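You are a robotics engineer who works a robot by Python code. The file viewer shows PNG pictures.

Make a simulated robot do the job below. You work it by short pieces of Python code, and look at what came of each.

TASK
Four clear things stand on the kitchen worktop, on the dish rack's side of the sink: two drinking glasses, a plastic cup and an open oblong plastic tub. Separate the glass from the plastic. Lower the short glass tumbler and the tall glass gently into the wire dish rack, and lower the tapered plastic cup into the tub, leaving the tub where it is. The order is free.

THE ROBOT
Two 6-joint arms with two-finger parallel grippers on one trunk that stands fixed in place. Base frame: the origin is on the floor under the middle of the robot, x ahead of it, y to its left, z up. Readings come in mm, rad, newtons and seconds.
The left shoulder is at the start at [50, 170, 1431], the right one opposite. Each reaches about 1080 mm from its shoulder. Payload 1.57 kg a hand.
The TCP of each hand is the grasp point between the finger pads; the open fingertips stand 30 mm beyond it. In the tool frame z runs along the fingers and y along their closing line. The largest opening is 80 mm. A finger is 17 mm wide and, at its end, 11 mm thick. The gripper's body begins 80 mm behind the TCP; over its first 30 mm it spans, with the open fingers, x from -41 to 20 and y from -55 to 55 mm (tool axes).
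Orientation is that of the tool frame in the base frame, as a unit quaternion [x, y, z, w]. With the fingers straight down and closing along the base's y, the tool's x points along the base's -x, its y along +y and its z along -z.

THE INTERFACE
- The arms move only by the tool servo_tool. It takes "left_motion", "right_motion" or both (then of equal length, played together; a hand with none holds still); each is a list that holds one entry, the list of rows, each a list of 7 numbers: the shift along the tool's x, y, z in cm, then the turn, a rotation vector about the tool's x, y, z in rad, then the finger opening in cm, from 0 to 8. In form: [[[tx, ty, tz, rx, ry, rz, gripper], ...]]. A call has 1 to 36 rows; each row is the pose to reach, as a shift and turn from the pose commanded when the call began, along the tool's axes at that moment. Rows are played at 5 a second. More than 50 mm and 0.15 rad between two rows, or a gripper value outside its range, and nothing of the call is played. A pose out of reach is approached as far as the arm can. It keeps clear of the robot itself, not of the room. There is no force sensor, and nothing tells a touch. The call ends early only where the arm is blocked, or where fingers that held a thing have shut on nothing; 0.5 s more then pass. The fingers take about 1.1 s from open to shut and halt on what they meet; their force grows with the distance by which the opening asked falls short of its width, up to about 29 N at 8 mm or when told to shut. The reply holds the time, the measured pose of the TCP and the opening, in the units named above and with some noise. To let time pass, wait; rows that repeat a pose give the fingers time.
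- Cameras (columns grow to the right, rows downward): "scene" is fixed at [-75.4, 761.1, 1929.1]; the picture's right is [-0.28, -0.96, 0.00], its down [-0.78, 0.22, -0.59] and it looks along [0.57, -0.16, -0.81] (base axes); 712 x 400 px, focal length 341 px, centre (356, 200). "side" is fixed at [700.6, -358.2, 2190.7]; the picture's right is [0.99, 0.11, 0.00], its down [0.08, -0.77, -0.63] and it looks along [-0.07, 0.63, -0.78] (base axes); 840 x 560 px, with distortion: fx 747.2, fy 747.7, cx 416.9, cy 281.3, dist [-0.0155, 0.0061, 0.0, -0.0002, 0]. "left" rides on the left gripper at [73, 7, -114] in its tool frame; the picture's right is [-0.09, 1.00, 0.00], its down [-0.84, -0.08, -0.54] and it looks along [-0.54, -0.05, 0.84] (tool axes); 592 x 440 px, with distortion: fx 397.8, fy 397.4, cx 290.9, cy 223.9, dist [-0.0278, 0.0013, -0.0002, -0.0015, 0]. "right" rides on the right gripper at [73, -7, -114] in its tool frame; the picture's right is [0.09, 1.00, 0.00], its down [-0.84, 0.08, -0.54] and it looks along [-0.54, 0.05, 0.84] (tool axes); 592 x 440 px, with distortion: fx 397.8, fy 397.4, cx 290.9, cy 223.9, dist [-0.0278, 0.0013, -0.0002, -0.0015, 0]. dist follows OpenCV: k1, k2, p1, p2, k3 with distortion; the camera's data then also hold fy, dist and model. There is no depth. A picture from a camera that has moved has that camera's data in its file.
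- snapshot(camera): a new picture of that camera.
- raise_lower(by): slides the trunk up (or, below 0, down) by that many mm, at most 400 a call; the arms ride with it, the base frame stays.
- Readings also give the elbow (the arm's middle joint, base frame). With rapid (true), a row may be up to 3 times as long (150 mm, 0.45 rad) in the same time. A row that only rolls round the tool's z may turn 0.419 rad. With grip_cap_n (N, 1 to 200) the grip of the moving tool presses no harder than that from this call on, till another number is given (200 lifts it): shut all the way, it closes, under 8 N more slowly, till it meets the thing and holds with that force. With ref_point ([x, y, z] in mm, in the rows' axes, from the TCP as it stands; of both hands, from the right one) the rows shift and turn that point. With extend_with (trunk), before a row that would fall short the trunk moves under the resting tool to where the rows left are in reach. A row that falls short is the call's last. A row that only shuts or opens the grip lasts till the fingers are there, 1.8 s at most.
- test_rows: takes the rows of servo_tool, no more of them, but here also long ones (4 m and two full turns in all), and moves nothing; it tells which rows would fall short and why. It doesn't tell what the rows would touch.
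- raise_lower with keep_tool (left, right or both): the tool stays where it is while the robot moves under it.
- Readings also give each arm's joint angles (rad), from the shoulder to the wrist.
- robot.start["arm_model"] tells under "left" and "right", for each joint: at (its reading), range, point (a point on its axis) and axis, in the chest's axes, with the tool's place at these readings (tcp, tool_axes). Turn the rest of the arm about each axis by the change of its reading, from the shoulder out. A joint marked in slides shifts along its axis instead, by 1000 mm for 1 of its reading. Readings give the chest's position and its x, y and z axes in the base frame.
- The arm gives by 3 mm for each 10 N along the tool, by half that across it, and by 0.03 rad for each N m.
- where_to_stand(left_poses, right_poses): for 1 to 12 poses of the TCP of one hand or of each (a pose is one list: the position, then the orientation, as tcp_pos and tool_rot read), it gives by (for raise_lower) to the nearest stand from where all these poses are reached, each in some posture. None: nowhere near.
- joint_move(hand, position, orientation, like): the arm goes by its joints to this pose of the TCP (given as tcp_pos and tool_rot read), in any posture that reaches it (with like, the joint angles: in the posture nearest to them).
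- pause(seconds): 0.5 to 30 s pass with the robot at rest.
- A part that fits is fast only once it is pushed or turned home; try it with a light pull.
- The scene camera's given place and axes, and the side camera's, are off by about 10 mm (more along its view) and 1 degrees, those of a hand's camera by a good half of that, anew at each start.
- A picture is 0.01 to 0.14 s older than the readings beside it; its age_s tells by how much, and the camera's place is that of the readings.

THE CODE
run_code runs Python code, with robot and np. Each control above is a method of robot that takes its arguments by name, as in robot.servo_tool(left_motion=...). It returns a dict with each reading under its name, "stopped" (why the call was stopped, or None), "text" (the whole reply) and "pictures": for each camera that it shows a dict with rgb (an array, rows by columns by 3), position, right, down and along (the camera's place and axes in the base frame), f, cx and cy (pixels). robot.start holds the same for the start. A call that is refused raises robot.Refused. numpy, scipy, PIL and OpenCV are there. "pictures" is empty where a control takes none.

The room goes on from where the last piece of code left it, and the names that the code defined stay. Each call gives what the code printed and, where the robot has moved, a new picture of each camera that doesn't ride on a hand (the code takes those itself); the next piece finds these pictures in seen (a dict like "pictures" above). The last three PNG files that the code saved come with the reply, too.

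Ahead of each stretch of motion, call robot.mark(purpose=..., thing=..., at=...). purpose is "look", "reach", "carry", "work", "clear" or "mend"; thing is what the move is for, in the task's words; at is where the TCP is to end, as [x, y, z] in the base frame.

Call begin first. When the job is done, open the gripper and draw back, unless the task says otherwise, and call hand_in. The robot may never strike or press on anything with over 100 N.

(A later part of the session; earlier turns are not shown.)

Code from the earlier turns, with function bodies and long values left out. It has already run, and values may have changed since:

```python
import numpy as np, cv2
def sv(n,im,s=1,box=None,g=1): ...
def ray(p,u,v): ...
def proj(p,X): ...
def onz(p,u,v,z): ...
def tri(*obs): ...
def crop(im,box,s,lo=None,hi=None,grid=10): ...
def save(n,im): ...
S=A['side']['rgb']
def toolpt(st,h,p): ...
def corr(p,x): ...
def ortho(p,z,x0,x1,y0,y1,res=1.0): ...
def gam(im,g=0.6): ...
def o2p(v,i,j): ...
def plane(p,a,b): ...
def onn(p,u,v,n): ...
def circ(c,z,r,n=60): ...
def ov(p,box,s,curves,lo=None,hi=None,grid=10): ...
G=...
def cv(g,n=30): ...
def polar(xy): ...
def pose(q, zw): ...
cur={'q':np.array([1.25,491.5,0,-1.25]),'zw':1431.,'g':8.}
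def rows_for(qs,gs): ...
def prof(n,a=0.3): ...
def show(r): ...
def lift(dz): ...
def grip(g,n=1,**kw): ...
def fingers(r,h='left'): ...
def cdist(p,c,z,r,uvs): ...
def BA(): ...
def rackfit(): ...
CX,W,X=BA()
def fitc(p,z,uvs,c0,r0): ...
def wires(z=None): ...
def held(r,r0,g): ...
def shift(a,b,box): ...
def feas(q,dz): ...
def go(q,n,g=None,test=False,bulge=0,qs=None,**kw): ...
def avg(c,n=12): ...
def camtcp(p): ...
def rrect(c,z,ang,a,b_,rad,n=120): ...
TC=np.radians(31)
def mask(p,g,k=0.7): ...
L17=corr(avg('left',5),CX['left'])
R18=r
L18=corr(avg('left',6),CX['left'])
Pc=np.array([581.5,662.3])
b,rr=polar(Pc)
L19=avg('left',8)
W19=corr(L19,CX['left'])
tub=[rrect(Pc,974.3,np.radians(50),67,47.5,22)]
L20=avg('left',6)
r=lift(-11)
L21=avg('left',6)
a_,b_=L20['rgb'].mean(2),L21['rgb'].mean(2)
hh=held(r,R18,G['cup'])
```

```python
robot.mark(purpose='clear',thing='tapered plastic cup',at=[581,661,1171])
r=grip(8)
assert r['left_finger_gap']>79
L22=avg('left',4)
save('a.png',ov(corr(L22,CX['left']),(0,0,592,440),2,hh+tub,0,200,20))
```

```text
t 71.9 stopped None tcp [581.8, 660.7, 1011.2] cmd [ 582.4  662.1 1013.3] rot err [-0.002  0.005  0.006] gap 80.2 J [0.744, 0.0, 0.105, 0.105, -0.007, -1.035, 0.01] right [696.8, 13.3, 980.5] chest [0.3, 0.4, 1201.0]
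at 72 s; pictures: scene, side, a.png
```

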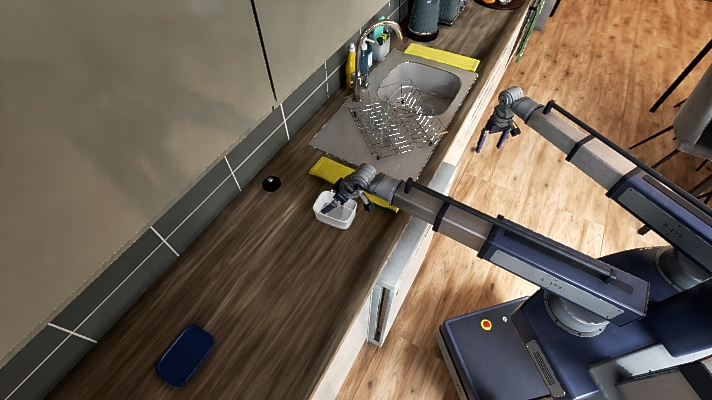

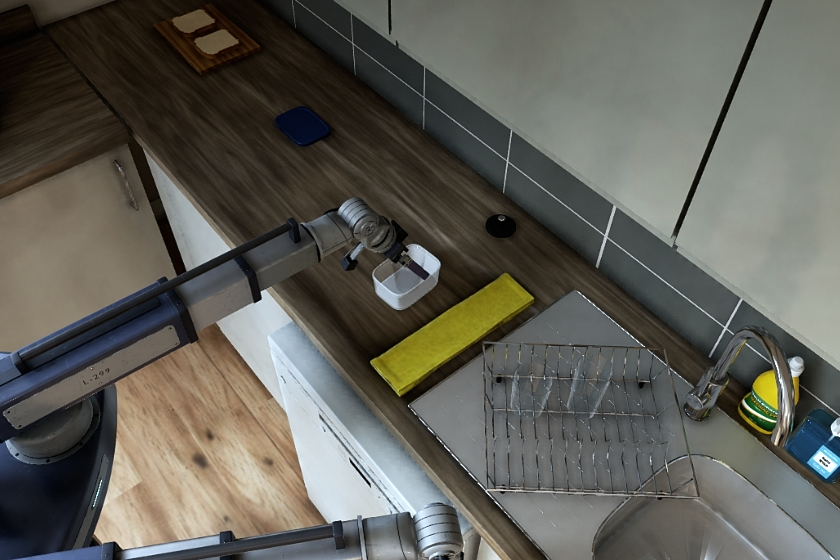

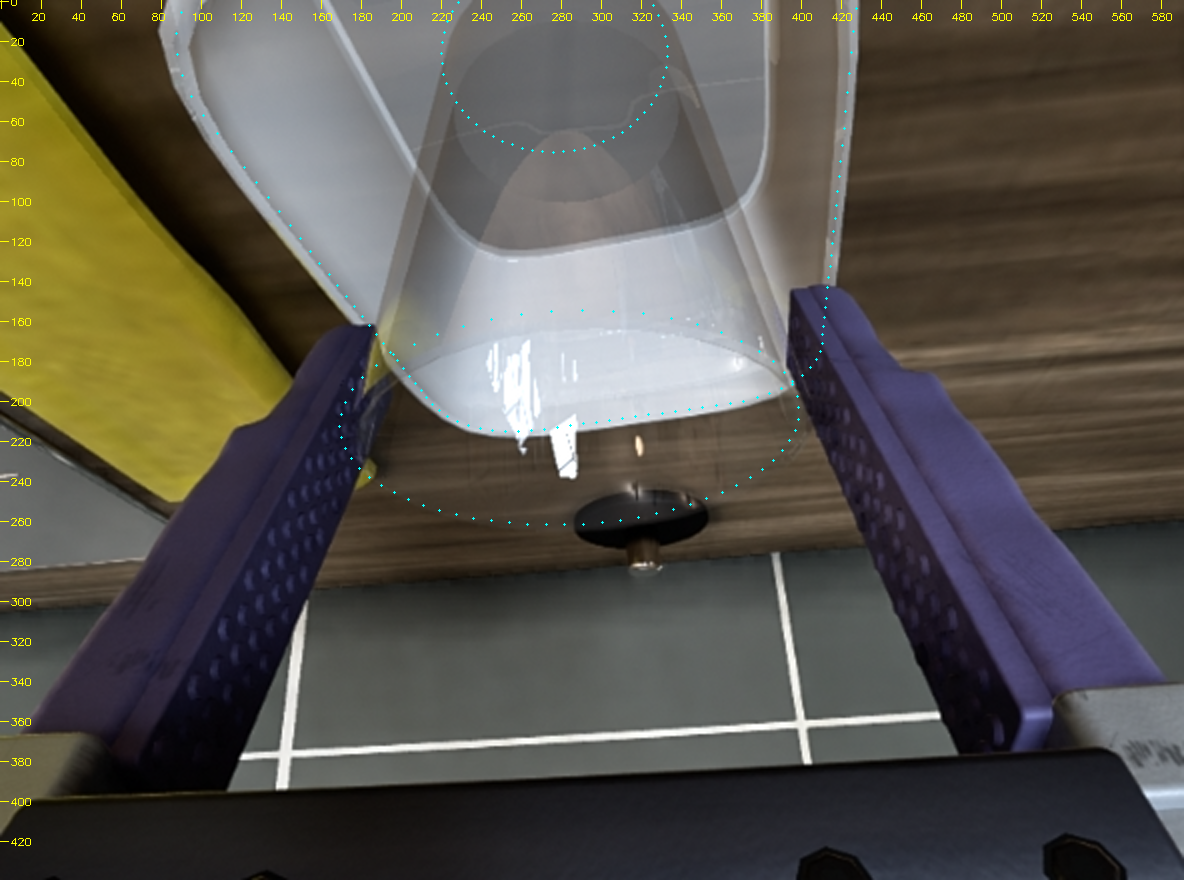

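```python
robot.mark(purpose='clear',thing='tapered plastic cup',at=[581,661,1191])
r=lift(180)
Sf=avg('side',6);Cf=avg('scene',6)
save('a.png',np.vstack([crop(S,(350,220,720,510),2.6,0,220,0),crop(Sf['rgb'],(350,220,720,510),2.6,0,220,0)]))
a_,b_=S.mean(2),Sf['rgb'].mean(2)
save('b.png',crop(np.dstack([a_,b_,b_]),(0,0,840,560),1.8,0,200,0))
save('c.png',np.hstack([crop(Sf['rgb'],(360,230,450,320),7,0,230,0),crop(Cf['rgb'],(300,170,370,240),9,0,255,0)]))
```

```text
t 74.5 stopped None tcp [582.2, 660.0, 1191.3] cmd [ 582.4  662.1 1193.3] rot err [-0.003  0.007  0.006] gap 80.2 J [0.744, 0.0, 0.105, 0.105, -0.005, -1.038, 0.009] right [697.2, 14.4, 1159.7] chest [0.1, 1.7, 1380.8]
at 74 s; pictures: scene, side, a.png, b.png, c.png
```

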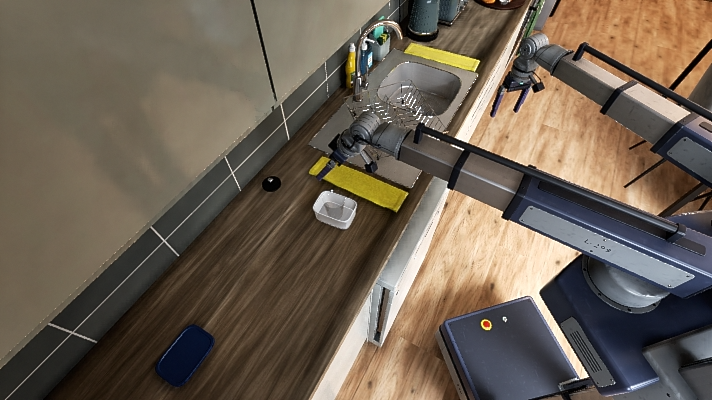

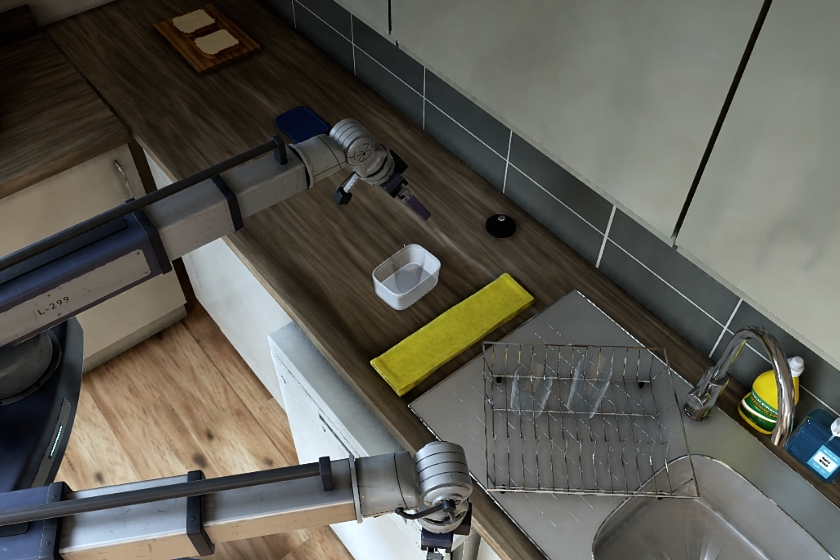

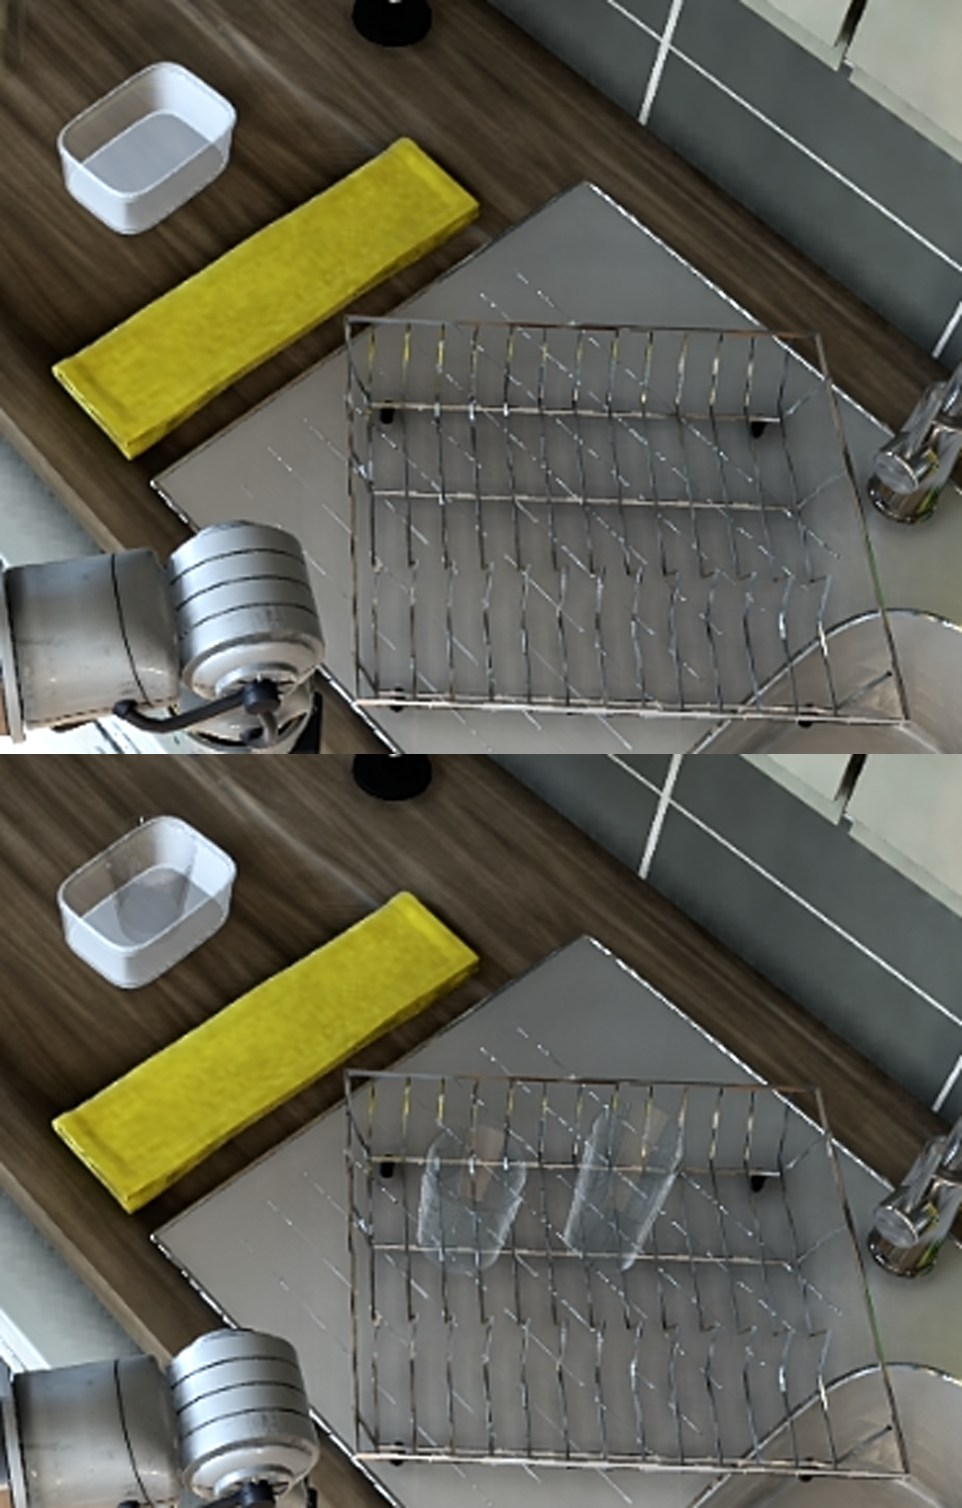

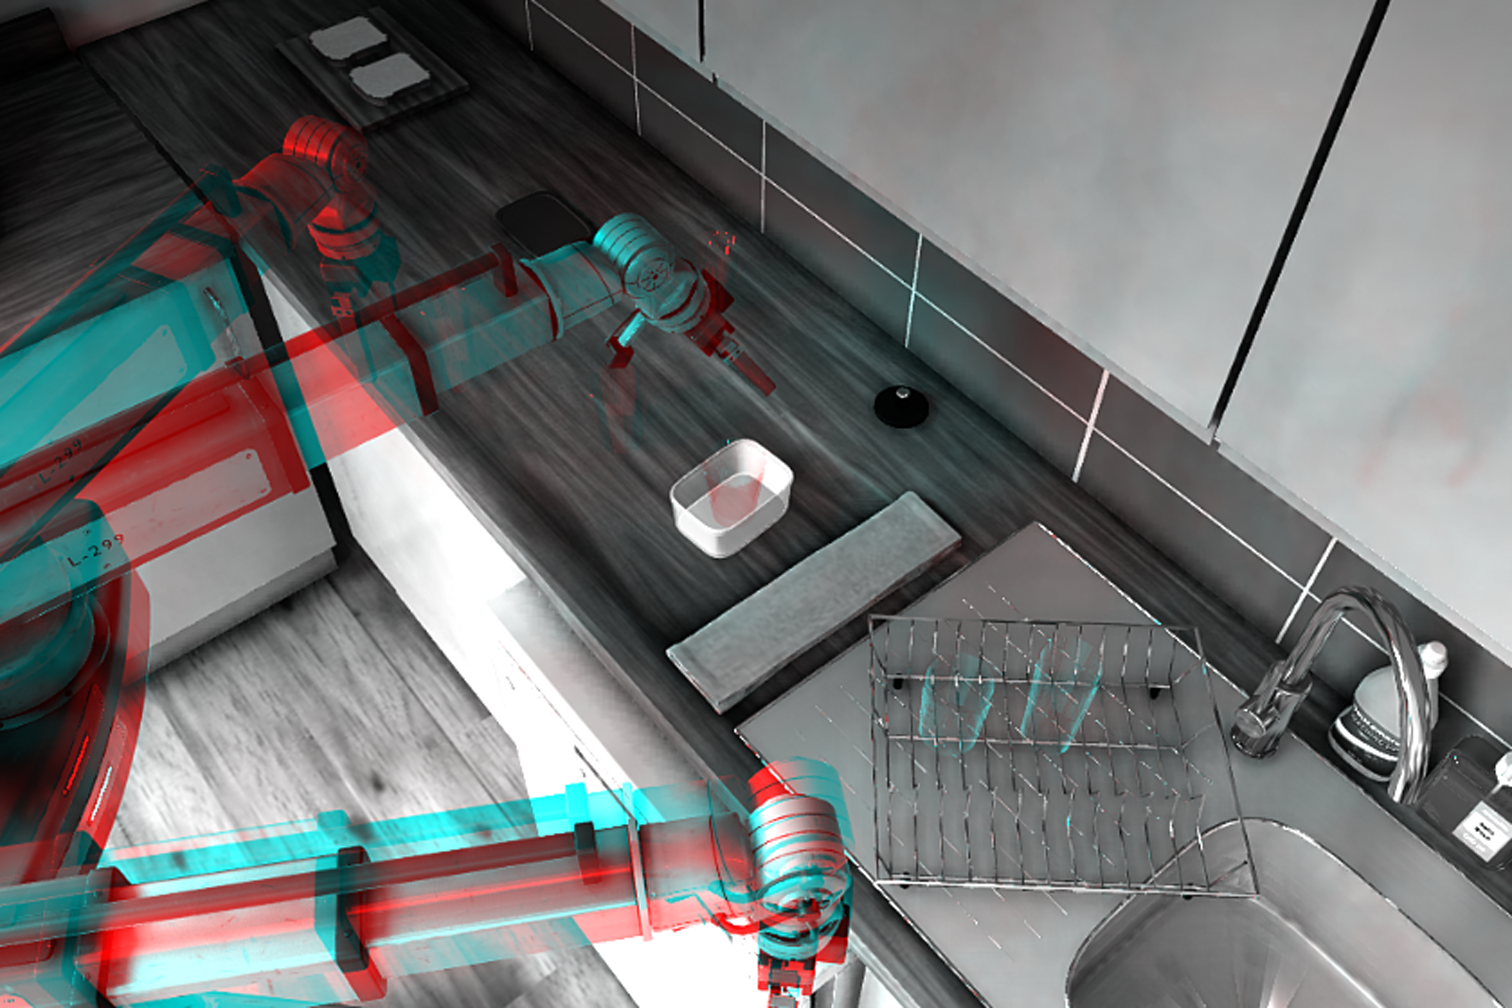

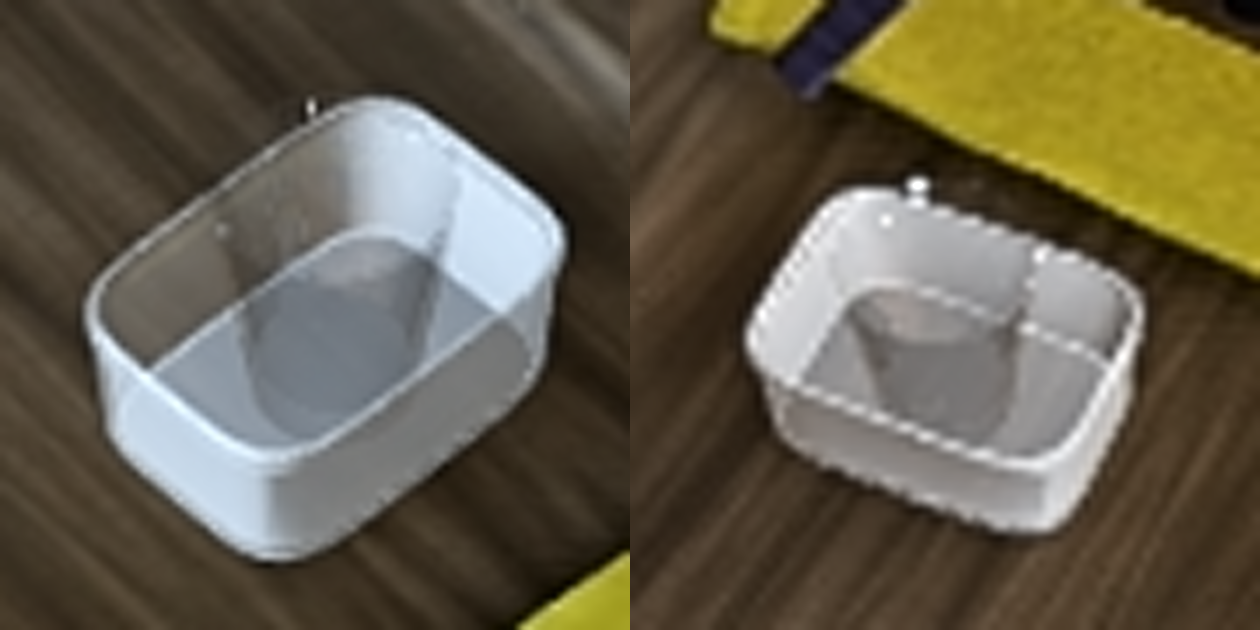

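Request:
hand_in()

```text
Handed in.
```

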